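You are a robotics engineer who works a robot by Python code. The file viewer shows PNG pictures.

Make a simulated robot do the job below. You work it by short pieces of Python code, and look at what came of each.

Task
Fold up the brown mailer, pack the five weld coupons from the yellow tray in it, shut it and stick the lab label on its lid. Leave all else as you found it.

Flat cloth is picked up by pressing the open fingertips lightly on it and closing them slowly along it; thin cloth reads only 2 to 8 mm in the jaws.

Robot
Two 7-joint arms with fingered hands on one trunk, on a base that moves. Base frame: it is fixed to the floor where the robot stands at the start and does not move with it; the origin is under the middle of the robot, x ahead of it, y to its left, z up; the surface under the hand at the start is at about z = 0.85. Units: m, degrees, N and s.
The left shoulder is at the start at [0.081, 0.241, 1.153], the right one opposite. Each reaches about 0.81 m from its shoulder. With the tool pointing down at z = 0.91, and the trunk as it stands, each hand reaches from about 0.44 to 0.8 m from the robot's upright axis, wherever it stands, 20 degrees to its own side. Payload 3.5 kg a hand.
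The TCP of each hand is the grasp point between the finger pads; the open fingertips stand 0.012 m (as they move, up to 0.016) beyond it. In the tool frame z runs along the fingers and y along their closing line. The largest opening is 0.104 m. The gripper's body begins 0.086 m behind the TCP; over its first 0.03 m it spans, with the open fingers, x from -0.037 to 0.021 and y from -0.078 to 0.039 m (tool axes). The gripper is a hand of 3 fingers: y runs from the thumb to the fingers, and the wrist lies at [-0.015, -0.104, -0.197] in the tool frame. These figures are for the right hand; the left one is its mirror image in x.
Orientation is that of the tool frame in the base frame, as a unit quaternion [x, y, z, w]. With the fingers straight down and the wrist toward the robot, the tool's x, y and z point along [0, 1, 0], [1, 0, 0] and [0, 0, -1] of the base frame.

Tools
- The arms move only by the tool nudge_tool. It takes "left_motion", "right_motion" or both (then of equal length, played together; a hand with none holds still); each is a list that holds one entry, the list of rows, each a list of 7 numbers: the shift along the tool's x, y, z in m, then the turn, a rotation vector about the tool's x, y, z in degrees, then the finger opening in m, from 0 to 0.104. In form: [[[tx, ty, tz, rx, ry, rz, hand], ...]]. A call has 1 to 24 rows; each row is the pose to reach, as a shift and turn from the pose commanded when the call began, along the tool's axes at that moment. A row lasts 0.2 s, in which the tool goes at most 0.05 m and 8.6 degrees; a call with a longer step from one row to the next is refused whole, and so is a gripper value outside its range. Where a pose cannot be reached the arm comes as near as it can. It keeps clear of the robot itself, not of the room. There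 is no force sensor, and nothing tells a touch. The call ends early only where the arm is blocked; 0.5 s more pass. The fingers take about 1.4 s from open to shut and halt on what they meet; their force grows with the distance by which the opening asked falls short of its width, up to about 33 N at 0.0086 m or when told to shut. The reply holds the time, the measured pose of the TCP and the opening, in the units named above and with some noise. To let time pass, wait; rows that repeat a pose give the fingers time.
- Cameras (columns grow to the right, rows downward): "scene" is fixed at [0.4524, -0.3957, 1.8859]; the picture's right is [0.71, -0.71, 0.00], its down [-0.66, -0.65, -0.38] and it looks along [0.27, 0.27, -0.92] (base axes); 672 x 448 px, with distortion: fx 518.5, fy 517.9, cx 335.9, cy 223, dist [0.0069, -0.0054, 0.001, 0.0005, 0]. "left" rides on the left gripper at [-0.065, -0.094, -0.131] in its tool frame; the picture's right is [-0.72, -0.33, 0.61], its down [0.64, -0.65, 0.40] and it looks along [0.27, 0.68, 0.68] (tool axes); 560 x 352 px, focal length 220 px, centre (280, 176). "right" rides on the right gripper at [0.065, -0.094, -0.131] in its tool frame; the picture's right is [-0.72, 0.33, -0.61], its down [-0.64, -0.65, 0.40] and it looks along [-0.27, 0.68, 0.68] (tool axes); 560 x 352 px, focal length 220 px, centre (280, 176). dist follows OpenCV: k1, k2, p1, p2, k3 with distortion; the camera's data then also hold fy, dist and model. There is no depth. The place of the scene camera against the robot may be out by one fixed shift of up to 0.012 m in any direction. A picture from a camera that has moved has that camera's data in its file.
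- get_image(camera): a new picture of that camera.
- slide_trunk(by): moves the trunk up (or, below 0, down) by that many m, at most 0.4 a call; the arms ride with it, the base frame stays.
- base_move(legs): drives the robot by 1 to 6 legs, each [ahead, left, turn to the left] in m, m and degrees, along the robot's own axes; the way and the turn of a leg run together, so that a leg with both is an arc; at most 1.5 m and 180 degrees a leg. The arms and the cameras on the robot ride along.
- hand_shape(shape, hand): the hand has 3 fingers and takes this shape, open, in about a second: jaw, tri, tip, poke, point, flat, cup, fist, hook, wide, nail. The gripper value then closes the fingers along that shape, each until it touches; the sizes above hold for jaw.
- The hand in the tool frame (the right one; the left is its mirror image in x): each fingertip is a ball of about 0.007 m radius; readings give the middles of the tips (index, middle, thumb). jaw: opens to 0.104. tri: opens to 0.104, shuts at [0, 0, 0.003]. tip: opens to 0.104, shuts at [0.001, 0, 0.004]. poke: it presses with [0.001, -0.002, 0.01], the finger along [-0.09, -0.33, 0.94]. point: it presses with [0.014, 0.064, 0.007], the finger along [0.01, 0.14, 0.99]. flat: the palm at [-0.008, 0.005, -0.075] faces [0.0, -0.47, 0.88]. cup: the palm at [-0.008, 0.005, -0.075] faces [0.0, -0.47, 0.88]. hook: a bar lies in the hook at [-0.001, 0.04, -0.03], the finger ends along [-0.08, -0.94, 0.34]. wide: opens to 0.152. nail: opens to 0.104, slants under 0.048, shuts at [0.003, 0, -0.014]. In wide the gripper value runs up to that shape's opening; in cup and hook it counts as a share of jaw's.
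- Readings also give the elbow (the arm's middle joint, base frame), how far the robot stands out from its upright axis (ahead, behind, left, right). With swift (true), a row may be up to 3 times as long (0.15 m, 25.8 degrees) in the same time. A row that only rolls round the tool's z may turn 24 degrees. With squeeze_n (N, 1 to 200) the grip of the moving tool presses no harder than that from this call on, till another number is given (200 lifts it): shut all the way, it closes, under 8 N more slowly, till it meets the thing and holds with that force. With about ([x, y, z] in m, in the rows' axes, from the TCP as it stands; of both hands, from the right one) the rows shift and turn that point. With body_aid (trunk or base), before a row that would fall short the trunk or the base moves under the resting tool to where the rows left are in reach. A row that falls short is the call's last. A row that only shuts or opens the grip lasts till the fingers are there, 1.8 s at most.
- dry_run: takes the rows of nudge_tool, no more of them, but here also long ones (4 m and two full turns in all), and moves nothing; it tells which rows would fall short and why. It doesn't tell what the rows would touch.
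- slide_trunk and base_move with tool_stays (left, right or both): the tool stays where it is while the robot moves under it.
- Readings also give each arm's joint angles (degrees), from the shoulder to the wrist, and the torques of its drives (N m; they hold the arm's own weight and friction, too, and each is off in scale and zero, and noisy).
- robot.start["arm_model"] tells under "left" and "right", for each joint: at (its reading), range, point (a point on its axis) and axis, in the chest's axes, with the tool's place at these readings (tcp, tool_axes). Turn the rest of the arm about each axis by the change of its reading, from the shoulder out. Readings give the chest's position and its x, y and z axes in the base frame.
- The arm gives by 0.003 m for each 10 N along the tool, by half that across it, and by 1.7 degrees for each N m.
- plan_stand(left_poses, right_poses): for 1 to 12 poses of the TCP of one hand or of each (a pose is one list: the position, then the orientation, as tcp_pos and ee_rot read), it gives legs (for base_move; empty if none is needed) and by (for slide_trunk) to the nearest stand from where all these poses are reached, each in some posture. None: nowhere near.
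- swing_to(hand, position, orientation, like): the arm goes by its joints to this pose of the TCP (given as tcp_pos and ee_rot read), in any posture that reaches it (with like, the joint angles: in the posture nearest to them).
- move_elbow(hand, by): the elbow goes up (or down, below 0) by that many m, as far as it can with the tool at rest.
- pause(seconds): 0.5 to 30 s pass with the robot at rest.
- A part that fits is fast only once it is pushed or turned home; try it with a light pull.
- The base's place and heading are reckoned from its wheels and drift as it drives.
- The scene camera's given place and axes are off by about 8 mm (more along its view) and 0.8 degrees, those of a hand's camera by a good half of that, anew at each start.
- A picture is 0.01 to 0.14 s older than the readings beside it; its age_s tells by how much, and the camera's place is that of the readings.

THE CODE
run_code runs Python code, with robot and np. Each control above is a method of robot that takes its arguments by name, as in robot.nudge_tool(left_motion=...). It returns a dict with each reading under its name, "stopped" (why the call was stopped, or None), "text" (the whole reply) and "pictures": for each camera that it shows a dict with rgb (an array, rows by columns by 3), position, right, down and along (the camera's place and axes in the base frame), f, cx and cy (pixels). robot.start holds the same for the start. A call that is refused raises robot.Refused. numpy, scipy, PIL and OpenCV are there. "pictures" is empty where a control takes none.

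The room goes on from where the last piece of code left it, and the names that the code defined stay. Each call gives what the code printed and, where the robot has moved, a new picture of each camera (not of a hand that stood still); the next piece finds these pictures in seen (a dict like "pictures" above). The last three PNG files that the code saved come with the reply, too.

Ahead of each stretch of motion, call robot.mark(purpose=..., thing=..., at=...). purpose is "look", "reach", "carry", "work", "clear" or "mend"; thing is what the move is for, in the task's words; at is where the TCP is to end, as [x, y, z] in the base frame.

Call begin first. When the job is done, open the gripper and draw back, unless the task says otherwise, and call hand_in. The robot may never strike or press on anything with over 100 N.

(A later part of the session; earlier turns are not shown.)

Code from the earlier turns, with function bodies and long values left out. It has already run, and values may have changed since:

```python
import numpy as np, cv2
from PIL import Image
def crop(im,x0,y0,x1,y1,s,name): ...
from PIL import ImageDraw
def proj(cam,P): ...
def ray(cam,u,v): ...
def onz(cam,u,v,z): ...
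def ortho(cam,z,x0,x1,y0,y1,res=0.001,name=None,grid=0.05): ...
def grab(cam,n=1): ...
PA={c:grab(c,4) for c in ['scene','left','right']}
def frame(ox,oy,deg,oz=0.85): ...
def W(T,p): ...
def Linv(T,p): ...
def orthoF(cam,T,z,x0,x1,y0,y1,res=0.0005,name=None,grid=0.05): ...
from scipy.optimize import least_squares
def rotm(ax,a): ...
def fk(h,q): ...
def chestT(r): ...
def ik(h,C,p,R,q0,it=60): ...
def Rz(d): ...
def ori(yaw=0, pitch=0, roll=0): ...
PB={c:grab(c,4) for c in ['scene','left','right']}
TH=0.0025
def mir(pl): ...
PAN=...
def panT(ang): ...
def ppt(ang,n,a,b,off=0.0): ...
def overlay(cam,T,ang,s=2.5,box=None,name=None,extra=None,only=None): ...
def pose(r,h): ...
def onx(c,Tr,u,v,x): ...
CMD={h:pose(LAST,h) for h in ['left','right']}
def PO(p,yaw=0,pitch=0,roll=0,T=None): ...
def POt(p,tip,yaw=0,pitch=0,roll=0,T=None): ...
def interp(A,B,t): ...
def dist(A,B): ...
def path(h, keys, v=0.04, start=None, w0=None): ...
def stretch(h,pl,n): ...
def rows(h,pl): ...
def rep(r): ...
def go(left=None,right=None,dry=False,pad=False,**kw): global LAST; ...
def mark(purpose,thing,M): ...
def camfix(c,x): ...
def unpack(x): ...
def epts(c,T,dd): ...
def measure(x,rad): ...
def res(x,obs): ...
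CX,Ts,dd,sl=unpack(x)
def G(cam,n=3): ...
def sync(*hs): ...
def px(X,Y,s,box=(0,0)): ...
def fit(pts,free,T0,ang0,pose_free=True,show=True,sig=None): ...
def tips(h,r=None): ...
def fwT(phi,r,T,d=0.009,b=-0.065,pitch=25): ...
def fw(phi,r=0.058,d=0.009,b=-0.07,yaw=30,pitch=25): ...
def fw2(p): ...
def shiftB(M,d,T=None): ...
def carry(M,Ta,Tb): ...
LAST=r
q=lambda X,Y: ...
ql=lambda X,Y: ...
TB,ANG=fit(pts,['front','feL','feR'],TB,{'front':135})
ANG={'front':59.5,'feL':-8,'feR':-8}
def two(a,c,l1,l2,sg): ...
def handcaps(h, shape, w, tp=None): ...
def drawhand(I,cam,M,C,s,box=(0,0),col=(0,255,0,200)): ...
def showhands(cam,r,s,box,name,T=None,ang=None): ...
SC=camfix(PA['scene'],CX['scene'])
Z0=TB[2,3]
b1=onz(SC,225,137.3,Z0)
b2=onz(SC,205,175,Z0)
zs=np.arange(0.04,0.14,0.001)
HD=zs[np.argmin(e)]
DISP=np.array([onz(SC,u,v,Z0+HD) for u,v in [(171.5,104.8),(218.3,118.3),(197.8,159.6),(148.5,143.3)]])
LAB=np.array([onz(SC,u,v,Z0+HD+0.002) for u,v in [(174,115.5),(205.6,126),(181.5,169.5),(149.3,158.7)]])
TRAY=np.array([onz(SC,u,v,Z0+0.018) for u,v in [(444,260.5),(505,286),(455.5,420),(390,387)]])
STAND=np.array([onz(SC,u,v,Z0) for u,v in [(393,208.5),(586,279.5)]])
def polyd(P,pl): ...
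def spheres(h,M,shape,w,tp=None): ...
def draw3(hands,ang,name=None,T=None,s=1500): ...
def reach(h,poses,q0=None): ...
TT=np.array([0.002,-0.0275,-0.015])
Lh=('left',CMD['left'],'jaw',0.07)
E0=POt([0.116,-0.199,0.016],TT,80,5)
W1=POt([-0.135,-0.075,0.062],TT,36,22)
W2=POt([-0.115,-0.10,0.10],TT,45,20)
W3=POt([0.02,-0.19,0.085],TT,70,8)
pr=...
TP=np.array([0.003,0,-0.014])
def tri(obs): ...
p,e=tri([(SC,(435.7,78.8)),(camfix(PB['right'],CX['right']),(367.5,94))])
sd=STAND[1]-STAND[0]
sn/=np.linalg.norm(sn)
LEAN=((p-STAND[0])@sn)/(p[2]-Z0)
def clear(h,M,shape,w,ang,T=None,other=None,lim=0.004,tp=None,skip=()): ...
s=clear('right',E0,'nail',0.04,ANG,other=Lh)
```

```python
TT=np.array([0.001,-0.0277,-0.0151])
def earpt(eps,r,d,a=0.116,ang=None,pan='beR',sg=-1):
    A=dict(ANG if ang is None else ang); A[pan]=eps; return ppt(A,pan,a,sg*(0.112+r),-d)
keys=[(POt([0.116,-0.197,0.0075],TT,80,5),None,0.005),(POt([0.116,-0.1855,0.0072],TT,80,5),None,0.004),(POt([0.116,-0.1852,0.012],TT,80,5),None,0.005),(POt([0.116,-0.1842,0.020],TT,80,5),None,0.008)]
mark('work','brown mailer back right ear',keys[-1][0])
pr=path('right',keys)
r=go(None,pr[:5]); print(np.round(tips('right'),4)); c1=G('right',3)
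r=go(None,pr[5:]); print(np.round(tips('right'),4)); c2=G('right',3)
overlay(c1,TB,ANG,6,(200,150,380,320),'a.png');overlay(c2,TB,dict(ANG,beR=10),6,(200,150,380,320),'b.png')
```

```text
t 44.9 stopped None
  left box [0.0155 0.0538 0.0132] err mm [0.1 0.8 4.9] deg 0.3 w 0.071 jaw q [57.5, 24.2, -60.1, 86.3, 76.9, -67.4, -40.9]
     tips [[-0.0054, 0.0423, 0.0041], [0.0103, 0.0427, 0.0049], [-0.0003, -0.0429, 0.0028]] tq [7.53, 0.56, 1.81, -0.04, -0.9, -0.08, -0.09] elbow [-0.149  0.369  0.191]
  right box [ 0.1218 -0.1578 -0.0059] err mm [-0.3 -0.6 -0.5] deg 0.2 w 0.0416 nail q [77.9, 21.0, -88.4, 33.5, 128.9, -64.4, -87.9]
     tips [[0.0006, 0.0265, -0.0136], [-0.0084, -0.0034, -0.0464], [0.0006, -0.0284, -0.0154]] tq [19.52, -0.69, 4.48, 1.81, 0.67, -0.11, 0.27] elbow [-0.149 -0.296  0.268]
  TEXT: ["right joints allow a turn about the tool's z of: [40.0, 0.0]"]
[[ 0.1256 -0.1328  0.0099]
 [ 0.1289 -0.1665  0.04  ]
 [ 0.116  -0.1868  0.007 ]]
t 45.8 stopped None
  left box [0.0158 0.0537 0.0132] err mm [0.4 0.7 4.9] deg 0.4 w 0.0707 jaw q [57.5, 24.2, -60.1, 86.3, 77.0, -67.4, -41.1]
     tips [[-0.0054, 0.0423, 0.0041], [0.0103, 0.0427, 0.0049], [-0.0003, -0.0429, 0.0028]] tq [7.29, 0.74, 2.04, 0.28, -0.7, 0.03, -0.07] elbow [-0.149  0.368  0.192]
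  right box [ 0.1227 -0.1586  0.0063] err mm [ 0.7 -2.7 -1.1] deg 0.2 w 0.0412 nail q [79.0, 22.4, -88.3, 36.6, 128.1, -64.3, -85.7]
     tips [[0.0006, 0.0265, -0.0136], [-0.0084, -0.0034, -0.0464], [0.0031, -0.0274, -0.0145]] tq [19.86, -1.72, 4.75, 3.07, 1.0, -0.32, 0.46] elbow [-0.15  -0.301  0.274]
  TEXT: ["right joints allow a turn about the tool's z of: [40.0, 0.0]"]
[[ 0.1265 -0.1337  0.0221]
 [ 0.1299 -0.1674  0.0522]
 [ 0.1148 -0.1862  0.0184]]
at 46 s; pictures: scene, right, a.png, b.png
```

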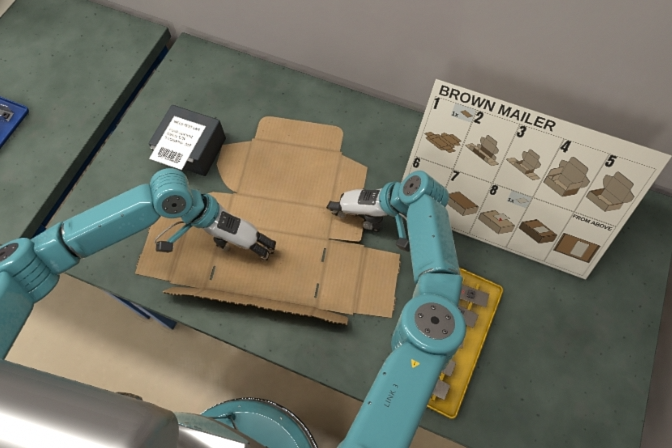

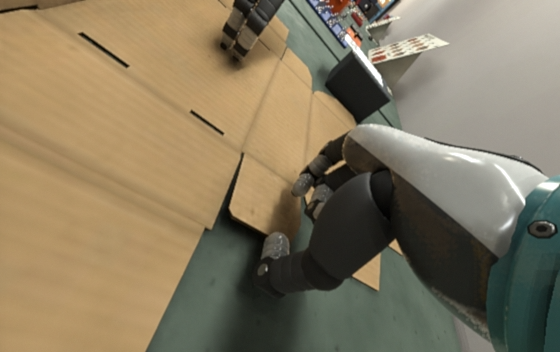

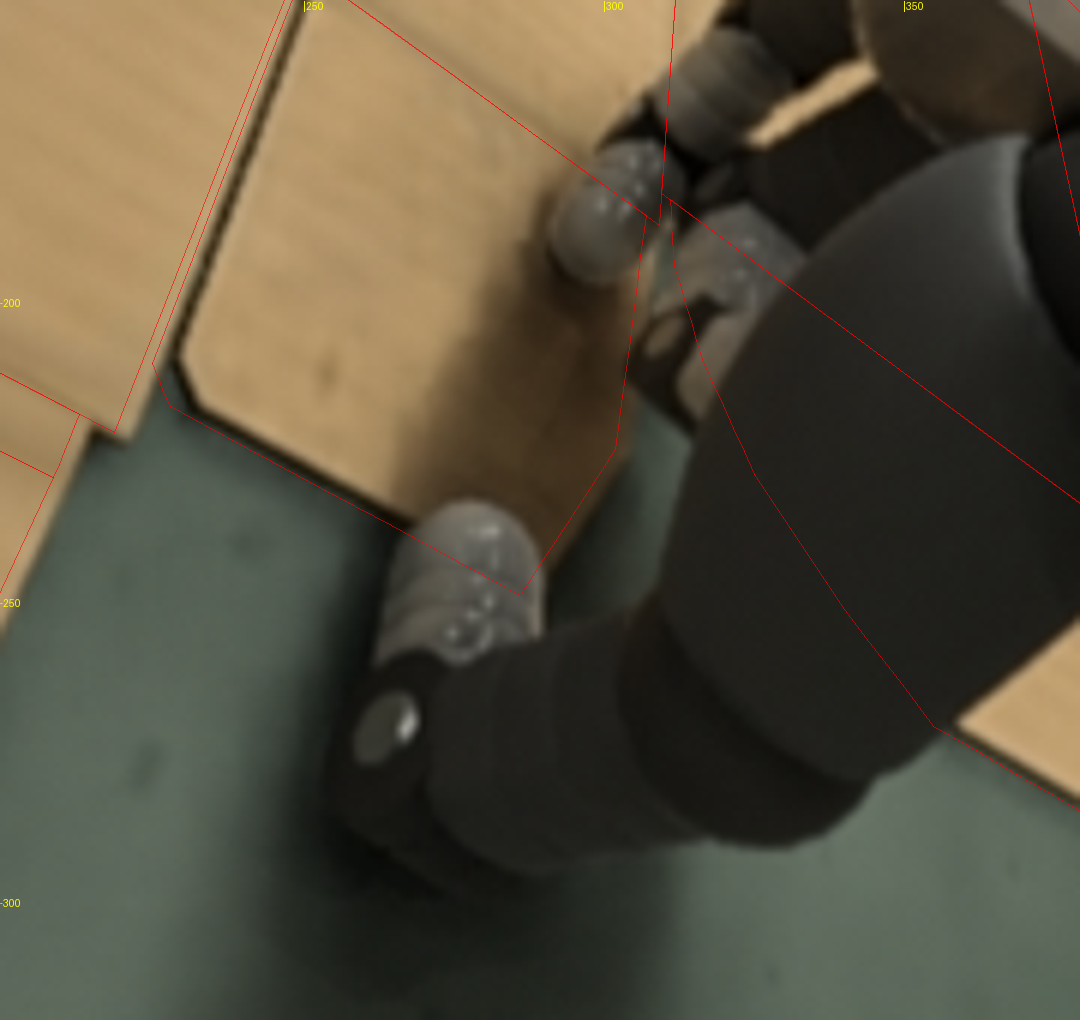

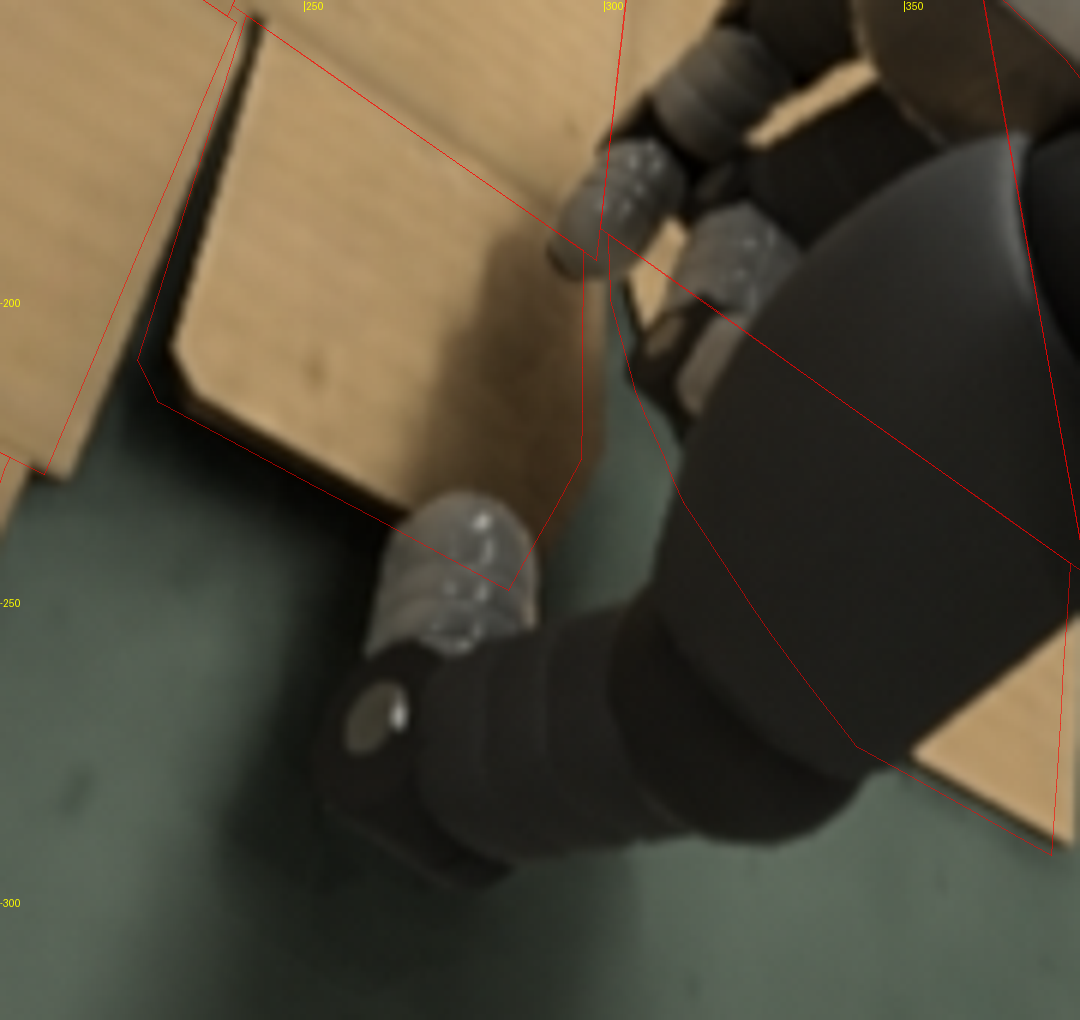

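```python
TB=TB@frame(0.0,0.0,0.45,0)@frame(0.0006,0,0,0)
def TTw(w): return np.array([0.0015,-(w/2+0.0075),-0.015])
keys=[]
for e in (22,35,48):
    p=np.radians(e); keys.append((POt([0.115,-0.112-0.0695*np.cos(p)-0.0045,0.00125+0.0695*np.sin(p)+0.0055],TT,80,5),0.04,0.02))
keys+=[(POt([0.116,-0.180,0.047],TT,80,5),0.04,0.02),(POt([0.117,-0.192,0.027],TT,80,5),0.04,0.025),(POt([0.118,-0.189,0.0115],TT,80,5),0.04,0.02),(POt([0.118,-0.177,0.0105],TT,80,5),0.04,0.02)]
pr=path('right',keys)
mark('work','brown mailer back right ear',pr[-1][0])
r=go(None,pr); print(np.round(tips('right'),4)); c1=G('right',3)
overlay(c1,TB,dict(ANG,beR=21),5,(180,130,400,330),'a.png',extra=W(TB,tips('right')))
```

```text
t 48.5 stopped None
  left box [0.0156 0.0537 0.013 ] err mm [0.4 0.8 4.7] deg 0.5 w 0.0688 jaw q [57.4, 24.2, -60.0, 86.3, 77.0, -67.3, -41.3]
     tips [[-0.0054, 0.0423, 0.0041], [0.0103, 0.0427, 0.0049], [-0.0003, -0.0429, 0.0028]] tq [7.85, 0.49, 1.74, 0.14, -0.82, -0.34, -0.04] elbow [-0.149  0.371  0.189]
  right box [ 0.1255 -0.1488 -0.003 ] err mm [ 1.5 -0.1 -0.9] deg 0.1 w 0.0406 nail q [77.5, 18.4, -84.9, 30.2, 125.7, -66.2, -88.1]
     tips [[0.0006, 0.0265, -0.0136], [-0.0084, -0.0034, -0.0464], [0.0012, -0.0288, -0.0149]] tq [20.04, 0.13, 3.69, 0.8, 0.26, -0.07, 0.21] elbow [-0.147 -0.281  0.266]
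  TEXT: ["right joints allow a turn about the tool's z of: [40.0, 0.0]"]
[[ 0.1292 -0.1239  0.0129]
 [ 0.1324 -0.1576  0.0429]
 [ 0.1191 -0.1781  0.0093]]
at 49 s; pictures: scene, right, a.png
```

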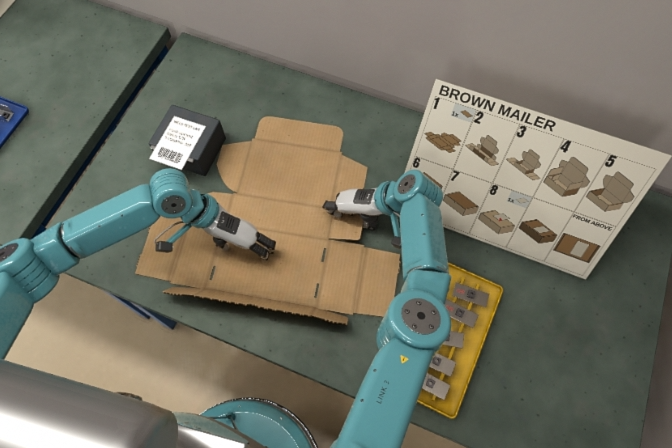

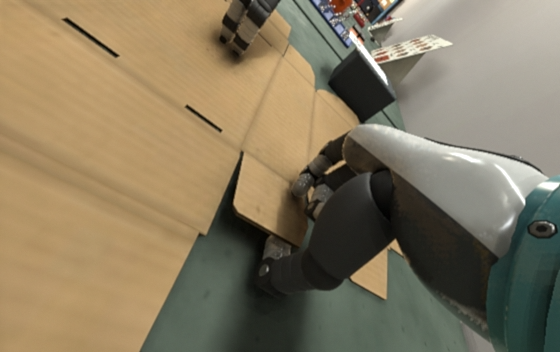

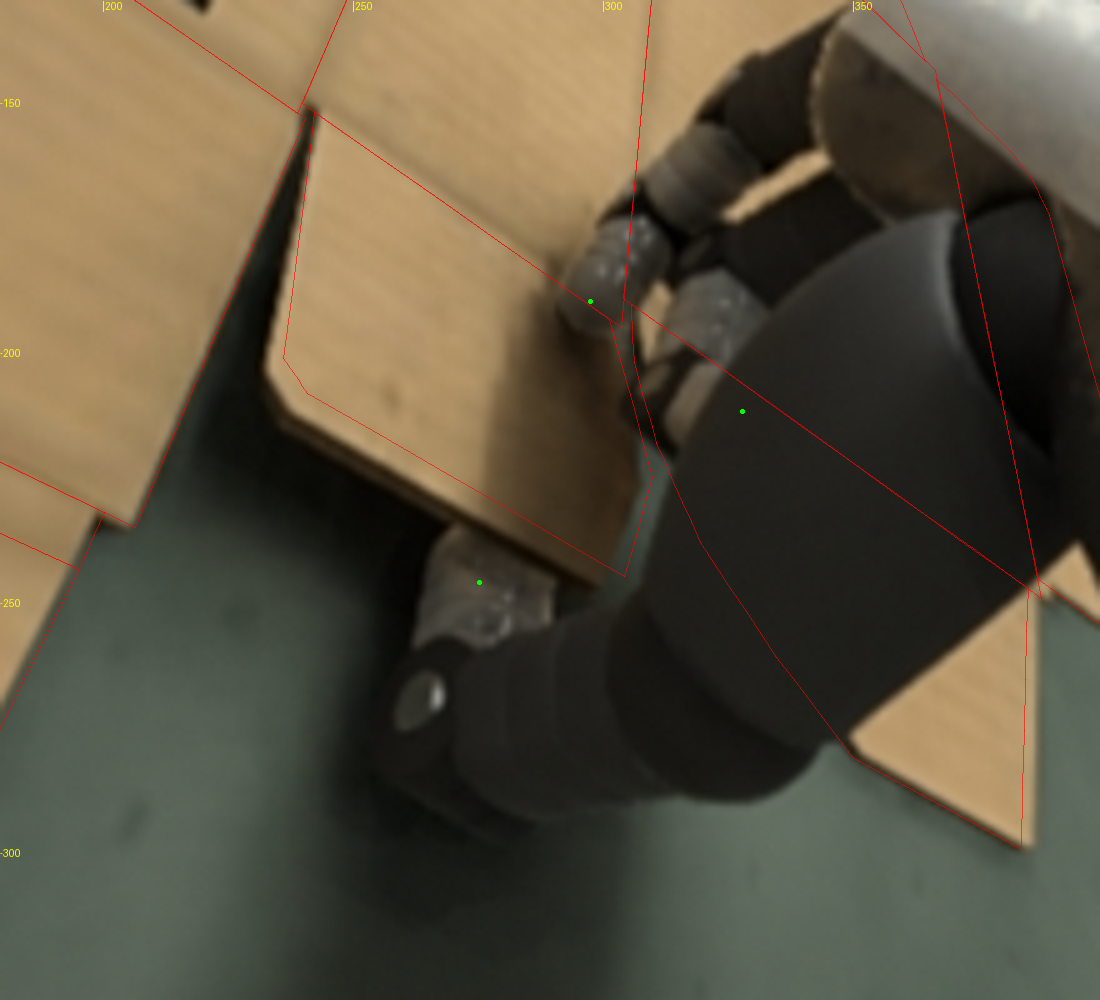

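```python
keys=[]
for e,rr,w,yaw in [(23,0.056,0.04,80),(38,0.054,0.04,80),(54,0.054,0.036,81),(68,0.054,0.028,82),(80,0.054,0.018,83),(88,0.054,0.009,84),(90,0.054,0.003,84)]:
    keys.append((POt(earpt(e,rr,0.009,0.116),TTw(w),yaw,5*(1-max(0,e-50)/40)),w,0.02))
pr=path('right',keys); pr+=[(pr[-1][0],0.0)]
mark('work','brown mailer back right ear',pr[-1][0])
r=go(None,pr,squeeze_n=12); print(np.round(tips('right'),4)); c1=G('right',3); c2=G('left',3)
overlay(c1,TB,dict(ANG,beR=90),5,(180,130,400,330),'a.png',extra=W(TB,tips('right'))); overlay(c2,TB,dict(ANG,beR=90),3,(50,0,400,250),'b.png')
```

```text
t 51.6 stopped None
  left box [0.0162 0.053  0.0136] err mm [1.1 0.1 5.3] deg 0.3 w 0.0662 jaw q [57.6, 24.1, -60.2, 86.1, 76.8, -67.5, -40.8]
     tips [[-0.0059, 0.0393, 0.0046], [0.0107, 0.0411, 0.0032], [0.0, -0.0412, 0.0033]] tq [7.14, 0.55, 1.67, 0.45, -0.45, -0.46, -0.11] elbow [-0.145  0.372  0.192]
  right box [ 0.1205 -0.1123  0.0403] err mm [ 2.1 -0.1  0. ] deg 0.2 w 0.0039 nail q [84.7, 19.3, -92.3, 43.3, 123.5, -64.4, -76.3]
     tips [[0.0035, 0.0068, -0.0154], [-0.009, -0.0031, -0.0593], [0.0036, -0.0077, -0.0174]] tq [19.42, 0.79, 4.01, 0.65, -0.08, 0.31, 0.26] elbow [-0.138 -0.288  0.3  ]
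  TEXT: ["right joints allow a turn about the tool's z of: [40.0, -10.0]"]
[[ 0.1178 -0.1051  0.0557]
 [ 0.1293 -0.1162  0.0996]
 [ 0.1162 -0.1195  0.0577]]
at 52 s; pictures: scene, right, a.png, b.png
```

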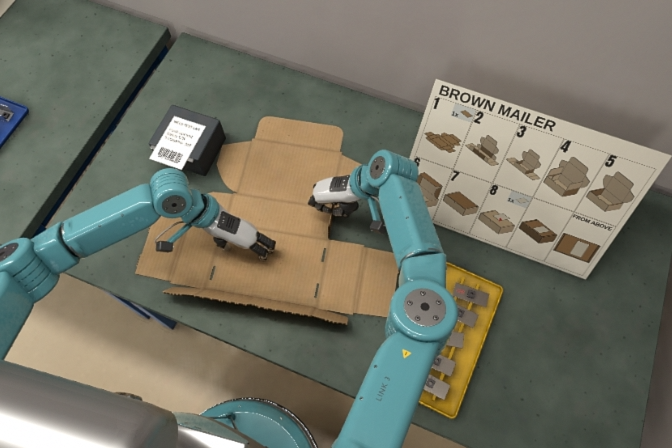

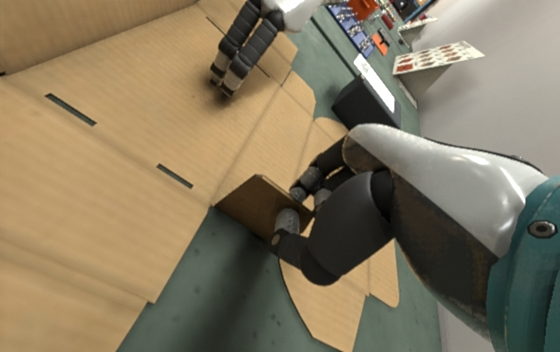

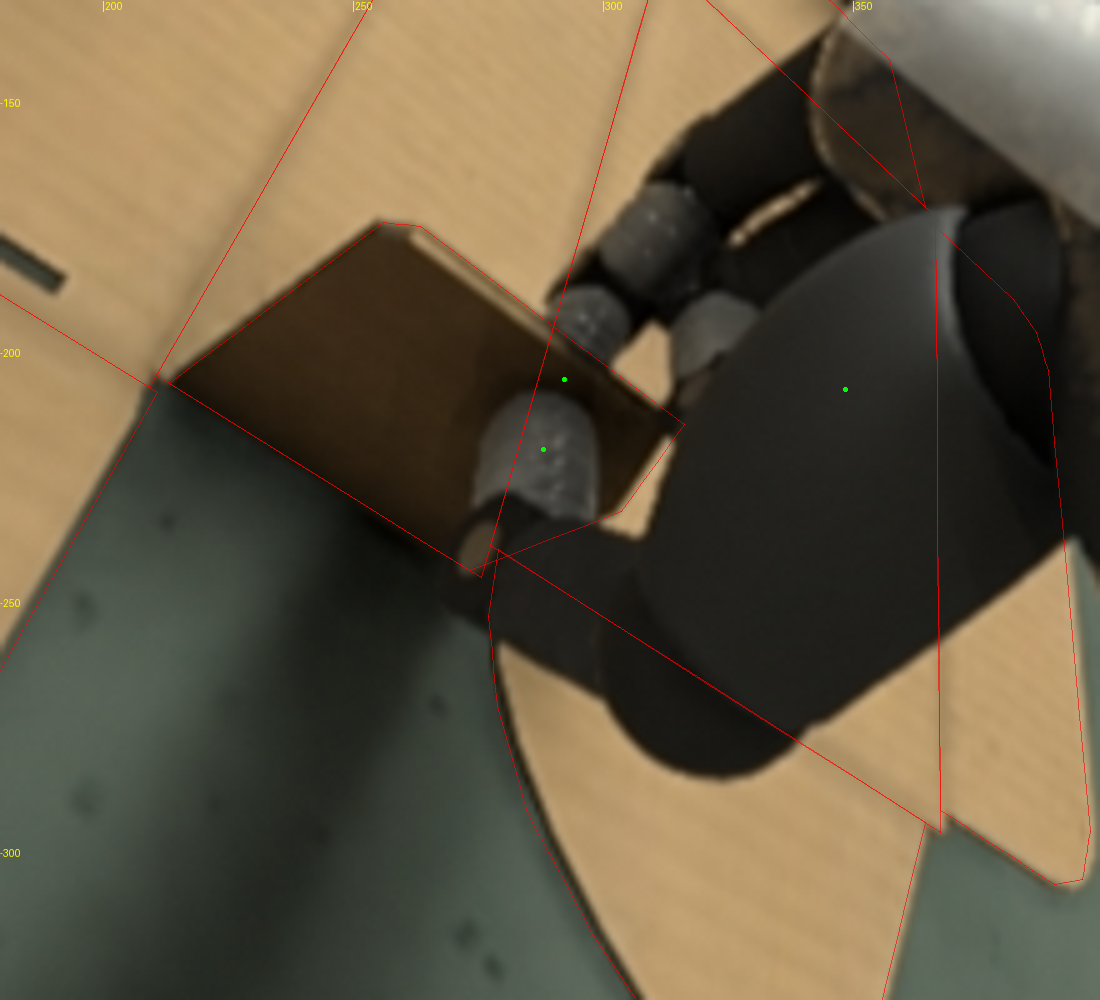

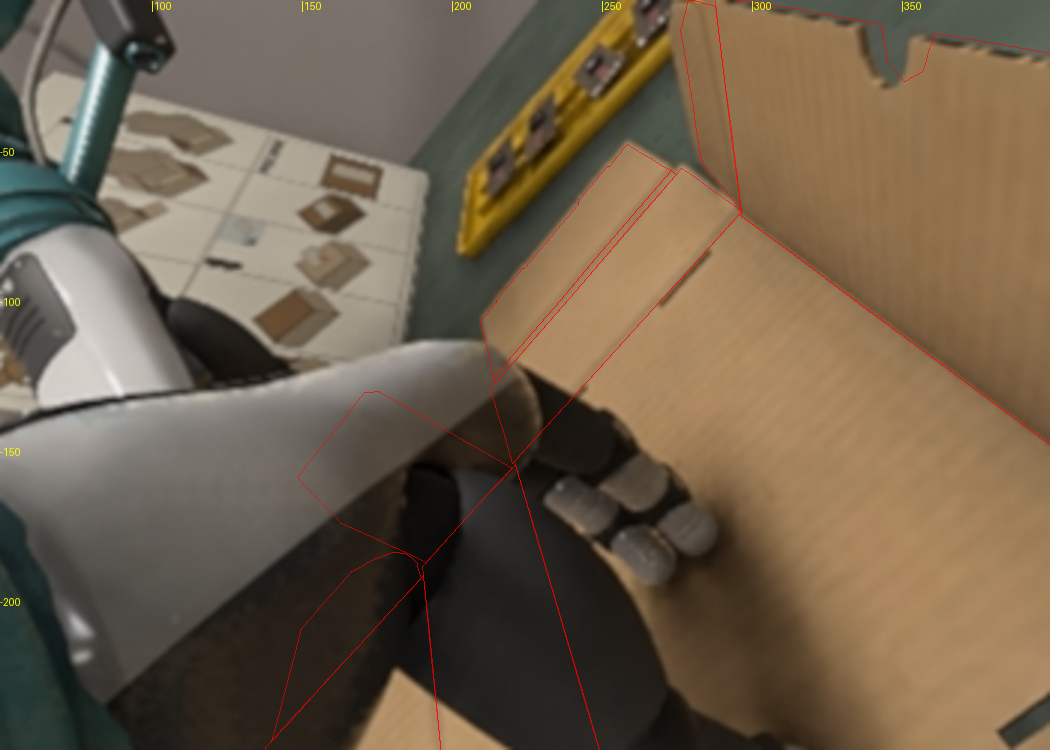

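```python
TP=np.array([0.0035,-0.0004,-0.0137])
p0=Linv(TB,W(CMD['right'],TP)); print(p0)
def swing(phi,p0=p0):
    H=np.array([0.074,0,0.00125]); return H+rotm([0,-1,0],np.radians(phi))@(p0-H)
keys=[(POt(swing(p),TP,84+6*min(1,p/50),0,-7*p/88),0.0,0.02) for p in (6,16,28,40,52,64,75,83,88)]
pr=path('right',keys); mark('work','brown mailer back wall',pr[-1][0])
r=go(None,pr); print(np.round(tips('right'),4))
PL={h:G(h,3) for h in ['scene','left','right']}; a=dict(ANG,beR=90,back=88,front=63)
overlay(PL['right'],TB,a,2.5,None,'a.png'); overlay(PL['left'],TB,a,2,None,'b.png'); overlay(PL['scene'],TB,a,4,(110,100,410,380),'c.png')
```

```text
[ 0.1149099  -0.11223805  0.05395   ]
t 53.9 stopped None
  left box [0.014  0.0536 0.0117] err mm [-1.2  0.7  3.4] deg 0.3 w 0.07 jaw q [57.5, 24.3, -60.0, 86.3, 77.3, -67.6, -41.2]
     tips [[-0.0074, 0.0407, 0.0042], [0.0106, 0.0407, 0.0031], [-0.0004, -0.0461, 0.0032]] tq [8.39, -0.12, 2.45, 0.08, -1.16, 0.39, -0.1] elbow [-0.147  0.372  0.191]
  right box [ 0.0323 -0.1113  0.037 ] err mm [4.4 0.5 6.2] deg 0.4 w 0.0035 nail q [85.8, 40.0, -97.6, 86.3, 112.5, -47.3, -63.9]
     tips [[0.0038, 0.0082, -0.014], [-0.0089, -0.0024, -0.0594], [0.0021, -0.0095, -0.0155]] tq [5.75, -1.04, 0.76, 5.8, 0.74, -2.22, 0.43] elbow [-0.19 -0.38  0.31]
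  TEXT: ["right joints allow a turn about the tool's z of: [20.0, -130.0]"]
[[ 0.0268 -0.1031  0.0504]
 [ 0.0338 -0.114   0.097 ]
 [ 0.0282 -0.1208  0.0521]]
at 54 s; pictures: scene, right, left, a.png, b.png, c.png
```

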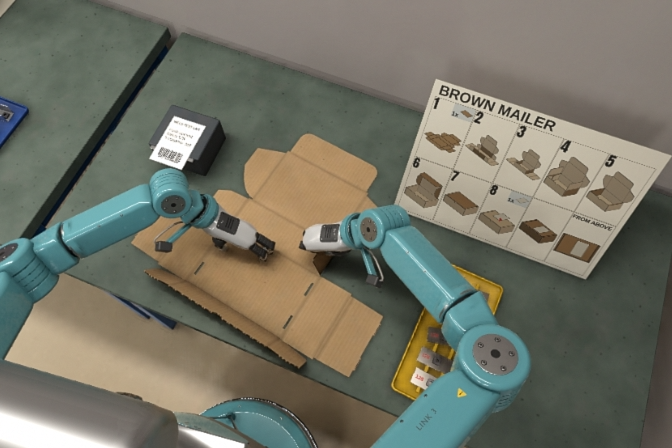

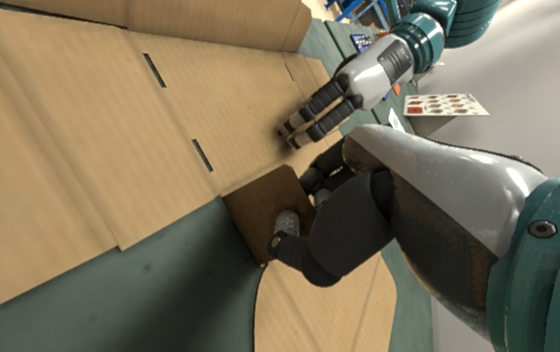

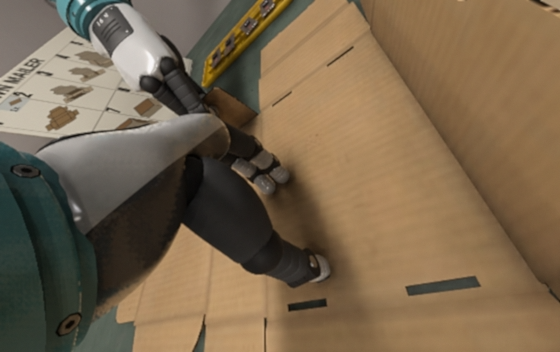

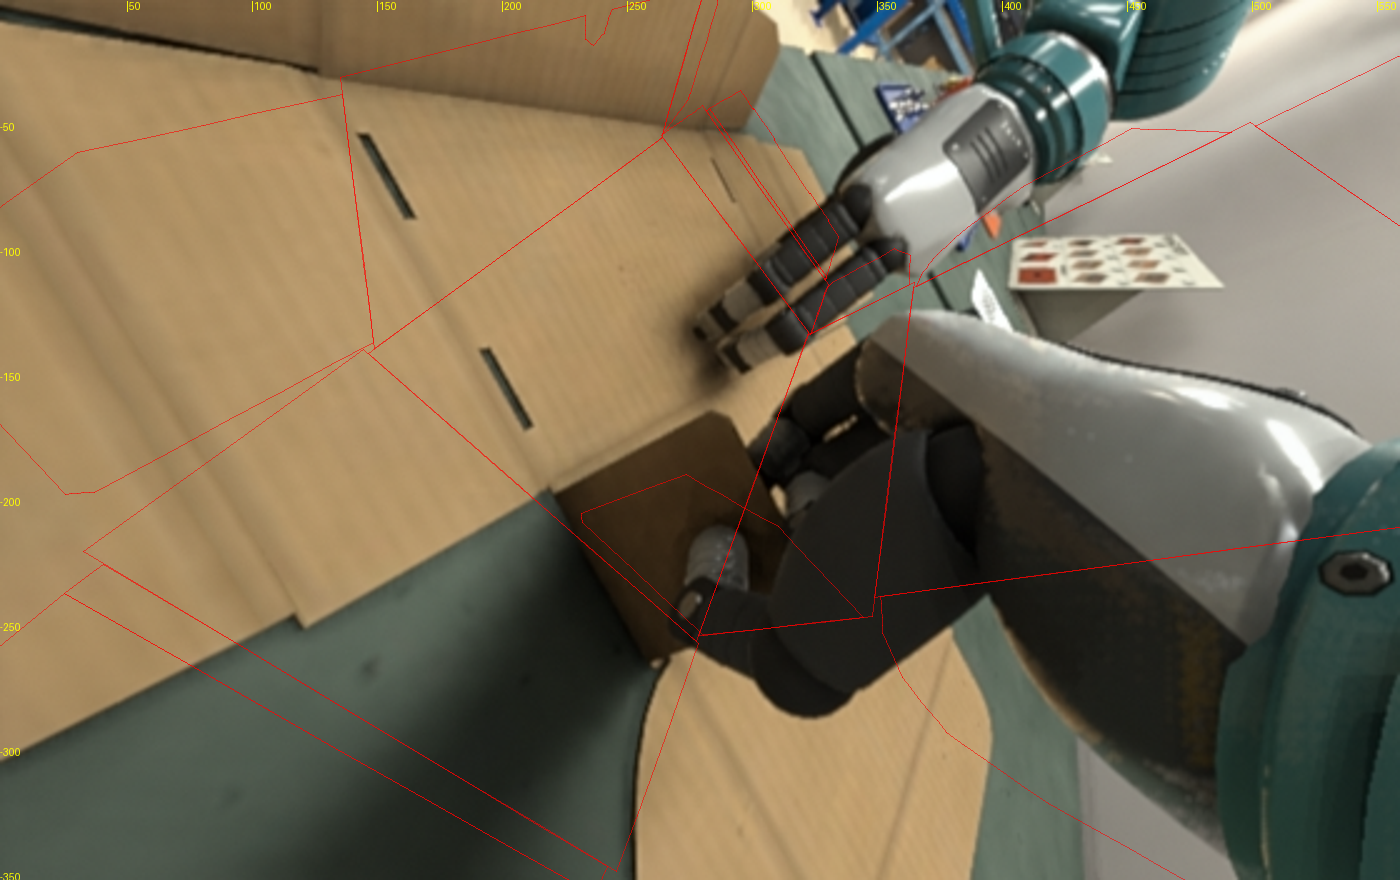

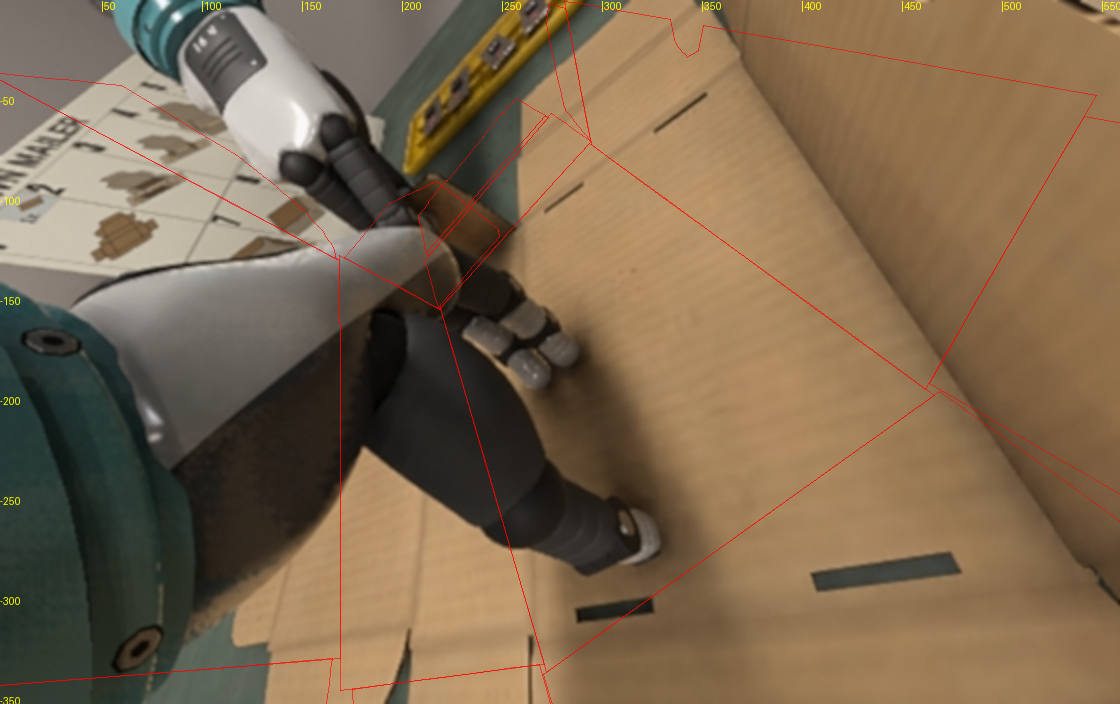

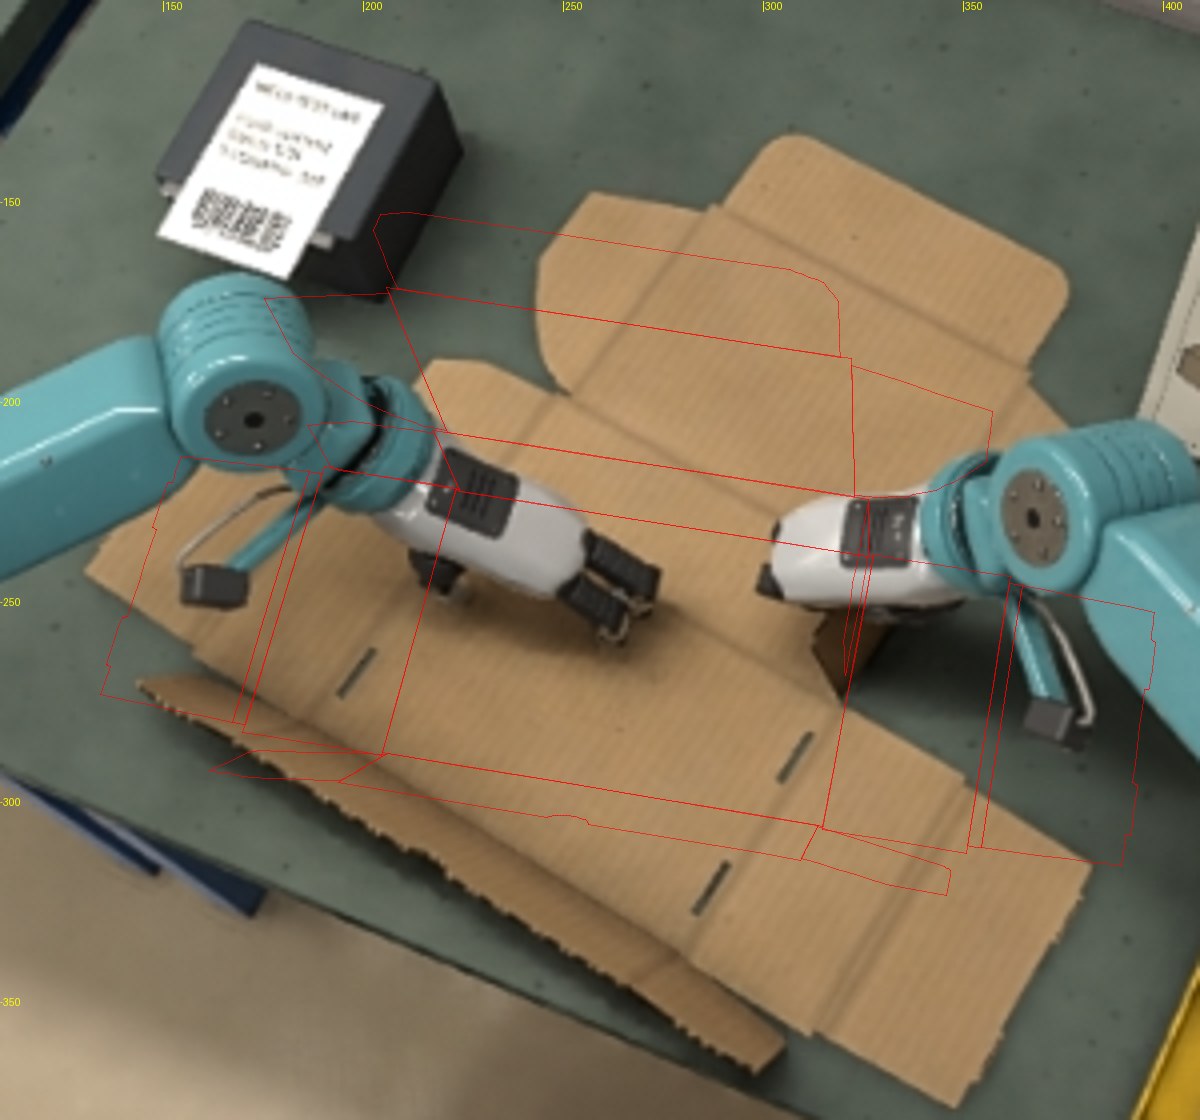

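```python
c=PL['scene']; q=lambda X,Y:px(X,Y,4,(110,100)); l=PL['left']; ql=lambda X,Y:px(X,Y,2); rr=PL['right']; qr=lambda X,Y:px(X,Y,2.5)
pts=[(c,'inR',0.0685,-0.266,q(1092,866)),(c,'inR',-0.0685,-0.266,q(957,1108)),(c,'inL',-0.0685,0.266,q(84,571)),(c,'duL',0.262,0.169,q(592,192)),
 (c,'base',0.039,-0.1095,q(795,757)),(c,'base',-0.039,-0.1095,q(712,888)),(c,'base',-0.039,0.1095,q(356,673)),
 (l,'base',0.039,0.1095,ql(615,610)),(l,'base',-0.039,0.1095,ql(886,571)),(l,'base',-0.039,-0.1095,ql(680,112)),(rr,'base',0.039,-0.1095,qr(506,389)),(rr,'base',-0.039,-0.1095,qr(387,176)),
 (c,'feL',-0.129,0.1825,q(137,684)),(c,'feR',-0.129,-0.1825,q(757,1073)),(rr,'beR',0.129,-0.1825,qr(785,508)),(rr,'beR',0.080,-0.1825,qr(728,418))]
TBold=TB.copy()
TB,ANG=fit(pts,['front','beR','back'],TB@frame(-0.04,0,-21,0),dict(ANG,beR=90,back=0,front=62))
ANG['back']=0
TR=frame(*LAST['robot x, y, heading'],0); print(np.round(np.linalg.inv(TR)@TB,3)); print(np.round(tips('left'),4),np.round(tips('right'),4))
rng=np.random.default_rng(0); C=chestT(LAST)
for yaw in (90,80):
  for roll in (-20,-35,-50):
    M=POt([0.04,-0.112,0.06],TP,yaw,0,roll,T=TR@frame(0.44,-0.01,0,Z0)); best=[]
    for k in range(8):
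        q0=np.array(LAST['right_joint angles'])+(rng.normal(0,45,7) if k else 0)
        q_,ep,er,mg,pts_=ik('right',C,M[:3,3],M[:3,:3],q0,40)
        if ep<0.002 and er<1: best.append((round(mg),np.round(q_).astype(int).tolist(),k))
    print(yaw,roll,sorted(best)[::-1][:3],[b for b in best if b[2]==0])
```

```text
shift [-6.3 22.9 -0.3] {'front': np.float64(64.2), 'beR': np.float64(105.8), 'back': np.float64(0.3)} res [[-1.0, -0.4], [-1.8, -0.3], [-0.0, 0.2], [-0.9, 0.0], [-0.6, 0.0], [-0.7, -0.3], [-0.1, -0.4], [1.3, -0.6], [-0.6, 0.2], [1.0, 0.0], [-2.7, 0.7], [-3.3, 1.0], [-0.8, -0.3], [-1.1, -0.4], [9.3, 19.3], [0.4, -3.5]]
[[ 0.955  0.295  0.     0.424]
 [-0.295  0.955  0.     0.002]
 [ 0.     0.     1.     0.851]
 [ 0.     0.     0.     1.   ]]
[[0.0434 0.0058 0.0077]
 [0.0604 0.0117 0.0089]
 [0.0219 0.0902 0.0082]] [[ 0.1062 -0.0946  0.0504]
 [ 0.1166 -0.1022  0.097 ]
 [ 0.114  -0.1106  0.0521]]
90 -20 [(39, [86, 47, -100, 105, 85, -34, -42], 2), (39, [85, 48, -98, 105, 85, -35, -42], 5), (39, [84, 48, -97, 105, 84, -36, -42], 4)] [(39, [80, 48, -92, 105, 83, -38, -42], 0)]
90 -35 [(30, [87, 51, -107, 114, 48, -25, -16], 2), (30, [82, 51, -101, 114, 50, -28, -21], 1), (30, [76, 52, -93, 114, 52, -31, -26], 0)] [(30, [76, 52, -93, 114, 52, -31, -26], 0)]
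90 -50 [(24, [69, 54, -93, 120, 15, -29, -6], 4), (24, [64, 54, -87, 120, 19, -30, -12], 5), (24, [62, 54, -85, 120, 20, -30, -14], 0)] [(24, [62, 54, -85, 120, 20, -30, -14], 0)]
80 -20 [(35, [87, 48, -102, 109, 67, -34, -17], 4), (35, [84, 48, -97, 109, 67, -36, -18], 7), (35, [84, 48, -98, 109, 67, -36, -18], 3)] [(35, [81, 48, -94, 109, 67, -38, -20], 0)]
80 -35 [(26, [92, 48, -113, 118, 27, -32, 14], 3), (26, [82, 50, -101, 118, 33, -36, 2], 2), (26, [74, 51, -91, 118, 36, -39, -5], 0)] [(26, [74, 51, -91, 118, 36, -39, -5], 0)]
80 -50 [(21, [79, 50, -106, 123, 0, -42, 19], 3), (21, [61, 51, -85, 123, 8, -43, 1], 0), (21, [53, 50, -75, 123, 11, -44, -8], 2)] [(21, [61, 51, -85, 123, 8, -43, 1], 0)]
at 54 s; pictures: none, as the robot has not moved
```

```python
TB,ANG=fit(pts[:-2],['front'],TB,dict(ANG,beR=100,back=0))
Tv=TR@frame(0.46,-0.012,-2,Z0)
def mind(P,R,T,ang,n):
    Q=Linv(T@panT(ang)[n],P); return (np.hypot(polyd(Q[:,:2],PAN[n][3]),Q[:,2]-TH/2)-TH/2-R)
def Lhold(phi,r,bt,yaw,roll,w,T,zt=0.0105):
    # index tip behind the back wall at radius r and B=bt, thumb tip on the base
    y=w/2+0.0075; it=np.array([-0.006,y,0.004]); tt=np.array([0,-y,0.0025]); p=ppt({'back':phi},'back',0.074+r,bt,-0.0085)
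    pit=least_squares(lambda x:[Linv(T,W(POt(p,it,yaw,x[0],roll,T=T),tt))[2]-zt],[10]).x[0]
    return POt(p,it,yaw,pit,roll,T=T),pit
for phi,lid in [(90,0),(62,-8),(47,-12)]:
  print('phi',phi)
  for roll in (-45,-55,-65):
    for yaw in (0,-12):
      for r_ in (0.034,0.046):
        M,pit=Lhold(phi,r_,0.097,yaw,roll,0.104 if phi<80 else 0.088,Tv); w=0.104 if phi<80 else 0.088
        P,R,N=spheres('left',M,'jaw',w); a=dict(ANG,back=phi,lid=lid)
        eneed=[e for e in range(0,100,5) if mind(P,R,Tv,dict(a,beL=e),'beL').min()>-0.001]
        a['beL']=eneed[0] if eneed else 90
        print(' ',roll,yaw,r_,'pitch %.0f'%pit,'ear',eneed[:1],'thumb',np.round(Linv(Tv,W(M,[0,-w/2-0.0075,0.0025]))[:2],3),reach('left',[M]),clear('left',M,'jaw',w,a,T=Tv,lim=0.003,skip=('beL','base','outL')))
```

```text
shift [0.2 0.1 0.1] {'front': np.float64(64.0)} res [[-1.0, -0.7], [-1.7, -0.5], [-0.0, 0.3], [-1.0, 0.2], [-0.6, -0.1], [-0.6, -0.4], [-0.1, -0.4], [1.3, -0.4], [-0.7, 0.2], [0.8, 0.2], [-2.4, 1.0], [-3.1, 1.3], [-0.8, -0.2], [-1.0, -0.5]]
phi 90
  -45 0 0.034 pitch 12 ear [] thumb [-0.018  0.102] [37] index2|back:-3 index1|back:0 index3|back:2 thumb1|table:3 middle1|back:3
  -45 0 0.046 pitch 19 ear [] thumb [-0.014  0.102] [37] index2|back:-5 index3|duL:-1 index2|duL:-0 index1|back:0 thumb1|table:3 index3|back:3
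  -45 -12 0.034 pitch 12 ear [25] thumb [-0.014  0.123] [46] index1|back:0 index2|back:0 thumb1|table:3
  -45 -12 0.046 pitch 19 ear [] thumb [-0.011  0.122] [46] index3|duL:-2 index2|back:-1 index2|duL:-0 index1|back:0 thumb1|table:3
  -55 0 0.034 pitch 12 ear [40] thumb [-0.018  0.102] [44] index2|back:-1 index1|back:0 thumb1|table:3 middle1|back:3
  -55 0 0.046 pitch 19 ear [] thumb [-0.014  0.102] [44] index2|back:-2 index1|back:0 thumb1|table:3
  -55 -12 0.034 pitch 12 ear [20] thumb [-0.014  0.122] [54] index1|back:0 thumb1|table:3 index2|back:3
  -55 -12 0.046 pitch 19 ear [20] thumb [-0.011  0.122] [54] index1|back:0 index2|back:1 thumb1|table:3
  -65 0 0.034 pitch 11 ear [35] thumb [-0.018  0.101] [51] index1|back:0 index2|back:1 thumb1|table:3
  -65 0 0.046 pitch 18 ear [35] thumb [-0.014  0.101] [50] index2|back:-0 index1|back:0 thumb1|table:3
  -65 -12 0.034 pitch 11 ear [20] thumb [-0.015  0.122] [51] index1|back:0 thumb1|table:3
  -65 -12 0.046 pitch 18 ear [15] thumb [-0.011  0.121] [48] index1|back:0 thumb1|table:3
phi 62
  -45 0 0.034 pitch 7 ear [] thumb [-0.02   0.102] [40] index2|back:-8 index1|back:-1 thumb1|table:3
  -45 0 0.046 pitch 12 ear [] thumb [-0.013  0.102] [40] index2|back:-9 index1|back:-2 thumb1|table:3
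  -45 -12 0.034 pitch 7 ear [] thumb [-0.017  0.127] [49] index2|back:-6 index1|back:0 thumb1|table:3
  -45 -12 0.046 pitch 12 ear [] thumb [-0.009  0.126] [49] index2|back:-7 index1|back:-0 thumb1|table:3
  -55 0 0.034 pitch 6 ear [] thumb [-0.02   0.102] [45] index2|back:-5 index1|back:0 thumb1|table:3
  -55 0 0.046 pitch 11 ear [] thumb [-0.013  0.102] [46] index2|back:-6 index1|back:-1 thumb1|table:3
  -55 -12 0.034 pitch 6 ear [] thumb [-0.017  0.126] [56] index2|back:-3 index1|back:0 thumb1|table:3
  -55 -12 0.046 pitch 11 ear [] thumb [-0.009  0.126] [57] index2|back:-4 index1|back:0 thumb1|table:3
  -65 0 0.034 pitch 6 ear [] thumb [-0.02   0.101] [52] index2|back:-3 index1|back:0 thumb1|table:3
  -65 0 0.046 pitch 11 ear [] thumb [-0.013  0.101] [54] index2|back:-3 index1|back:0 thumb1|table:3
  -65 -12 0.034 pitch 6 ear [35] thumb [-0.017  0.125] [53] index2|back:-0 index1|back:0 thumb1|table:3
  -65 -12 0.046 pitch 11 ear [35] thumb [-0.009  0.125] [50] index2|back:-1 index1|back:0 thumb1|table:3
phi 47
  -45 0 0.034 pitch 3 ear [] thumb [-0.015  0.102] [42] index2|back:-8 index1|back:-3 middle1|table:1 thumb1|table:3
  -45 0 0.046 pitch 7 ear [] thumb [-0.006  0.102] [43] index2|back:-8 index1|back:-4 thumb1|table:3
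  -45 -12 0.034 pitch 3 ear [] thumb [-0.012  0.127] [52] index2|back:-9 index1|back:-2 middle1|table:1 thumb1|table:3
  -45 -12 0.046 pitch 7 ear [] thumb [-0.002  0.127] [52] index2|back:-9 index1|back:-3 thumb1|table:3
  -55 0 0.034 pitch 3 ear [] thumb [-0.015  0.102] [47] index2|back:-7 index1|back:-2 middle1|table:-1 thumb1|table:3
  -55 0 0.046 pitch 7 ear [] thumb [-0.006  0.102] [49] index2|back:-7 index1|back:-3 thumb1|table:3
  -55 -12 0.034 pitch 3 ear [] thumb [-0.012  0.126] [58] index2|back:-5 middle1|table:-1 index1|back:-0 thumb1|table:3
  -55 -12 0.046 pitch 7 ear [] thumb [-0.002  0.126] [57] index2|back:-6 index1|back:-1 thumb1|table:3
  -65 0 0.034 pitch 2 ear [] thumb [-0.015  0.101] [54] index2|back:-4 middle1|table:-2 index1|back:-0 thumb1|table:3 middle2|table:3
  -65 0 0.046 pitch 7 ear [] thumb [-0.006  0.101] [55] index2|back:-4 index1|back:-1 thumb1|table:3
  -65 -12 0.034 pitch 2 ear [] thumb [-0.012  0.125] [53] middle1|table:-2 index2|back:-2 index1|back:0 thumb1|table:3 middle2|table:3
  -65 -12 0.046 pitch 7 ear [] thumb [-0.003  0.125] [51] index2|back:-3 index1|back:0 thumb1|table:3
at 54 s; pictures: none, as the robot has not moved
```

```python
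Mr=pose(LAST,'right'); p0=Linv(TB,W(Mr,TP)); print(p0)
cpt=np.array([0.012,0.088,0]); keys=[]
R0=Mr.copy(); R0[2,3]+=0.0005
keys.append((R0,0.0))
for t in (0.12,0.33,0.56,0.79,0.94,1.0):
    a=15*t; Ti=TB@frame(cpt[0],cpt[1],a,0)@frame(-cpt[0],-cpt[1],0,0)
    M=R0.copy(); M[:3,:3]=Rz(-5*t)@R0[:3,:3]; M[:3,3]=W(Ti,p0+[0,-0.006*t,0.0005])-M[:3,:3]@TP; keys.append((M,0.0))
pr=path('right',keys); mark('mend','brown mailer',pr[-1][0])
r=go([(shiftB(CMD['left'],[0,0,0.001]),0.07)]*len(pr),pr)
PM={h:G(h,3) for h in ['scene','left','right']}; a=dict(ANG,beR=92,back=0)
overlay(PM['right'],Ti,a,2.5,None,'a.png'); overlay(PM['left'],Ti,a,2,None,'b.png'); overlay(PM['scene'],Ti,a,4,(110,100,410,380),'c.png')
```

```text
[ 0.10930599 -0.10270767  0.05013836]
t 55.6 stopped None
  left box [0.0383 0.046  0.0123] err mm [-0.2 -0.4  3. ] deg 0.5 w 0.0695 jaw q [57.6, 24.2, -60.1, 86.2, 76.7, -67.4, -40.7]
     tips [[-0.0057, 0.0405, 0.0045], [0.0112, 0.0417, 0.0033], [-0.0008, -0.0428, 0.003]] tq [8.17, 0.24, 2.38, 1.88, -0.05, -0.63, -0.02] elbow [-0.226  0.285  0.193]
  right box [ 0.162  -0.0746  0.037 ] err mm [ 0.2  0.4 -0.5] deg 0.3 w 0.0016 nail q [85.5, 31.4, -95.7, 70.6, 115.5, -49.7, -66.1]
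     tips [[0.0037, 0.0069, -0.0153], [-0.0089, -0.0024, -0.0594], [0.0031, -0.0077, -0.0151]] tq [17.66, 0.38, 5.61, -0.08, -0.29, 1.28, 0.18] elbow [ 0.015 -0.391  0.305]
  TEXT: ["left joints allow a turn about the tool's z of: [90.0, -130.0]", "right joints allow a turn about the tool's z of: [20.0, -50.0]"]
at 56 s; pictures: scene, right, a.png, b.png, c.png
```

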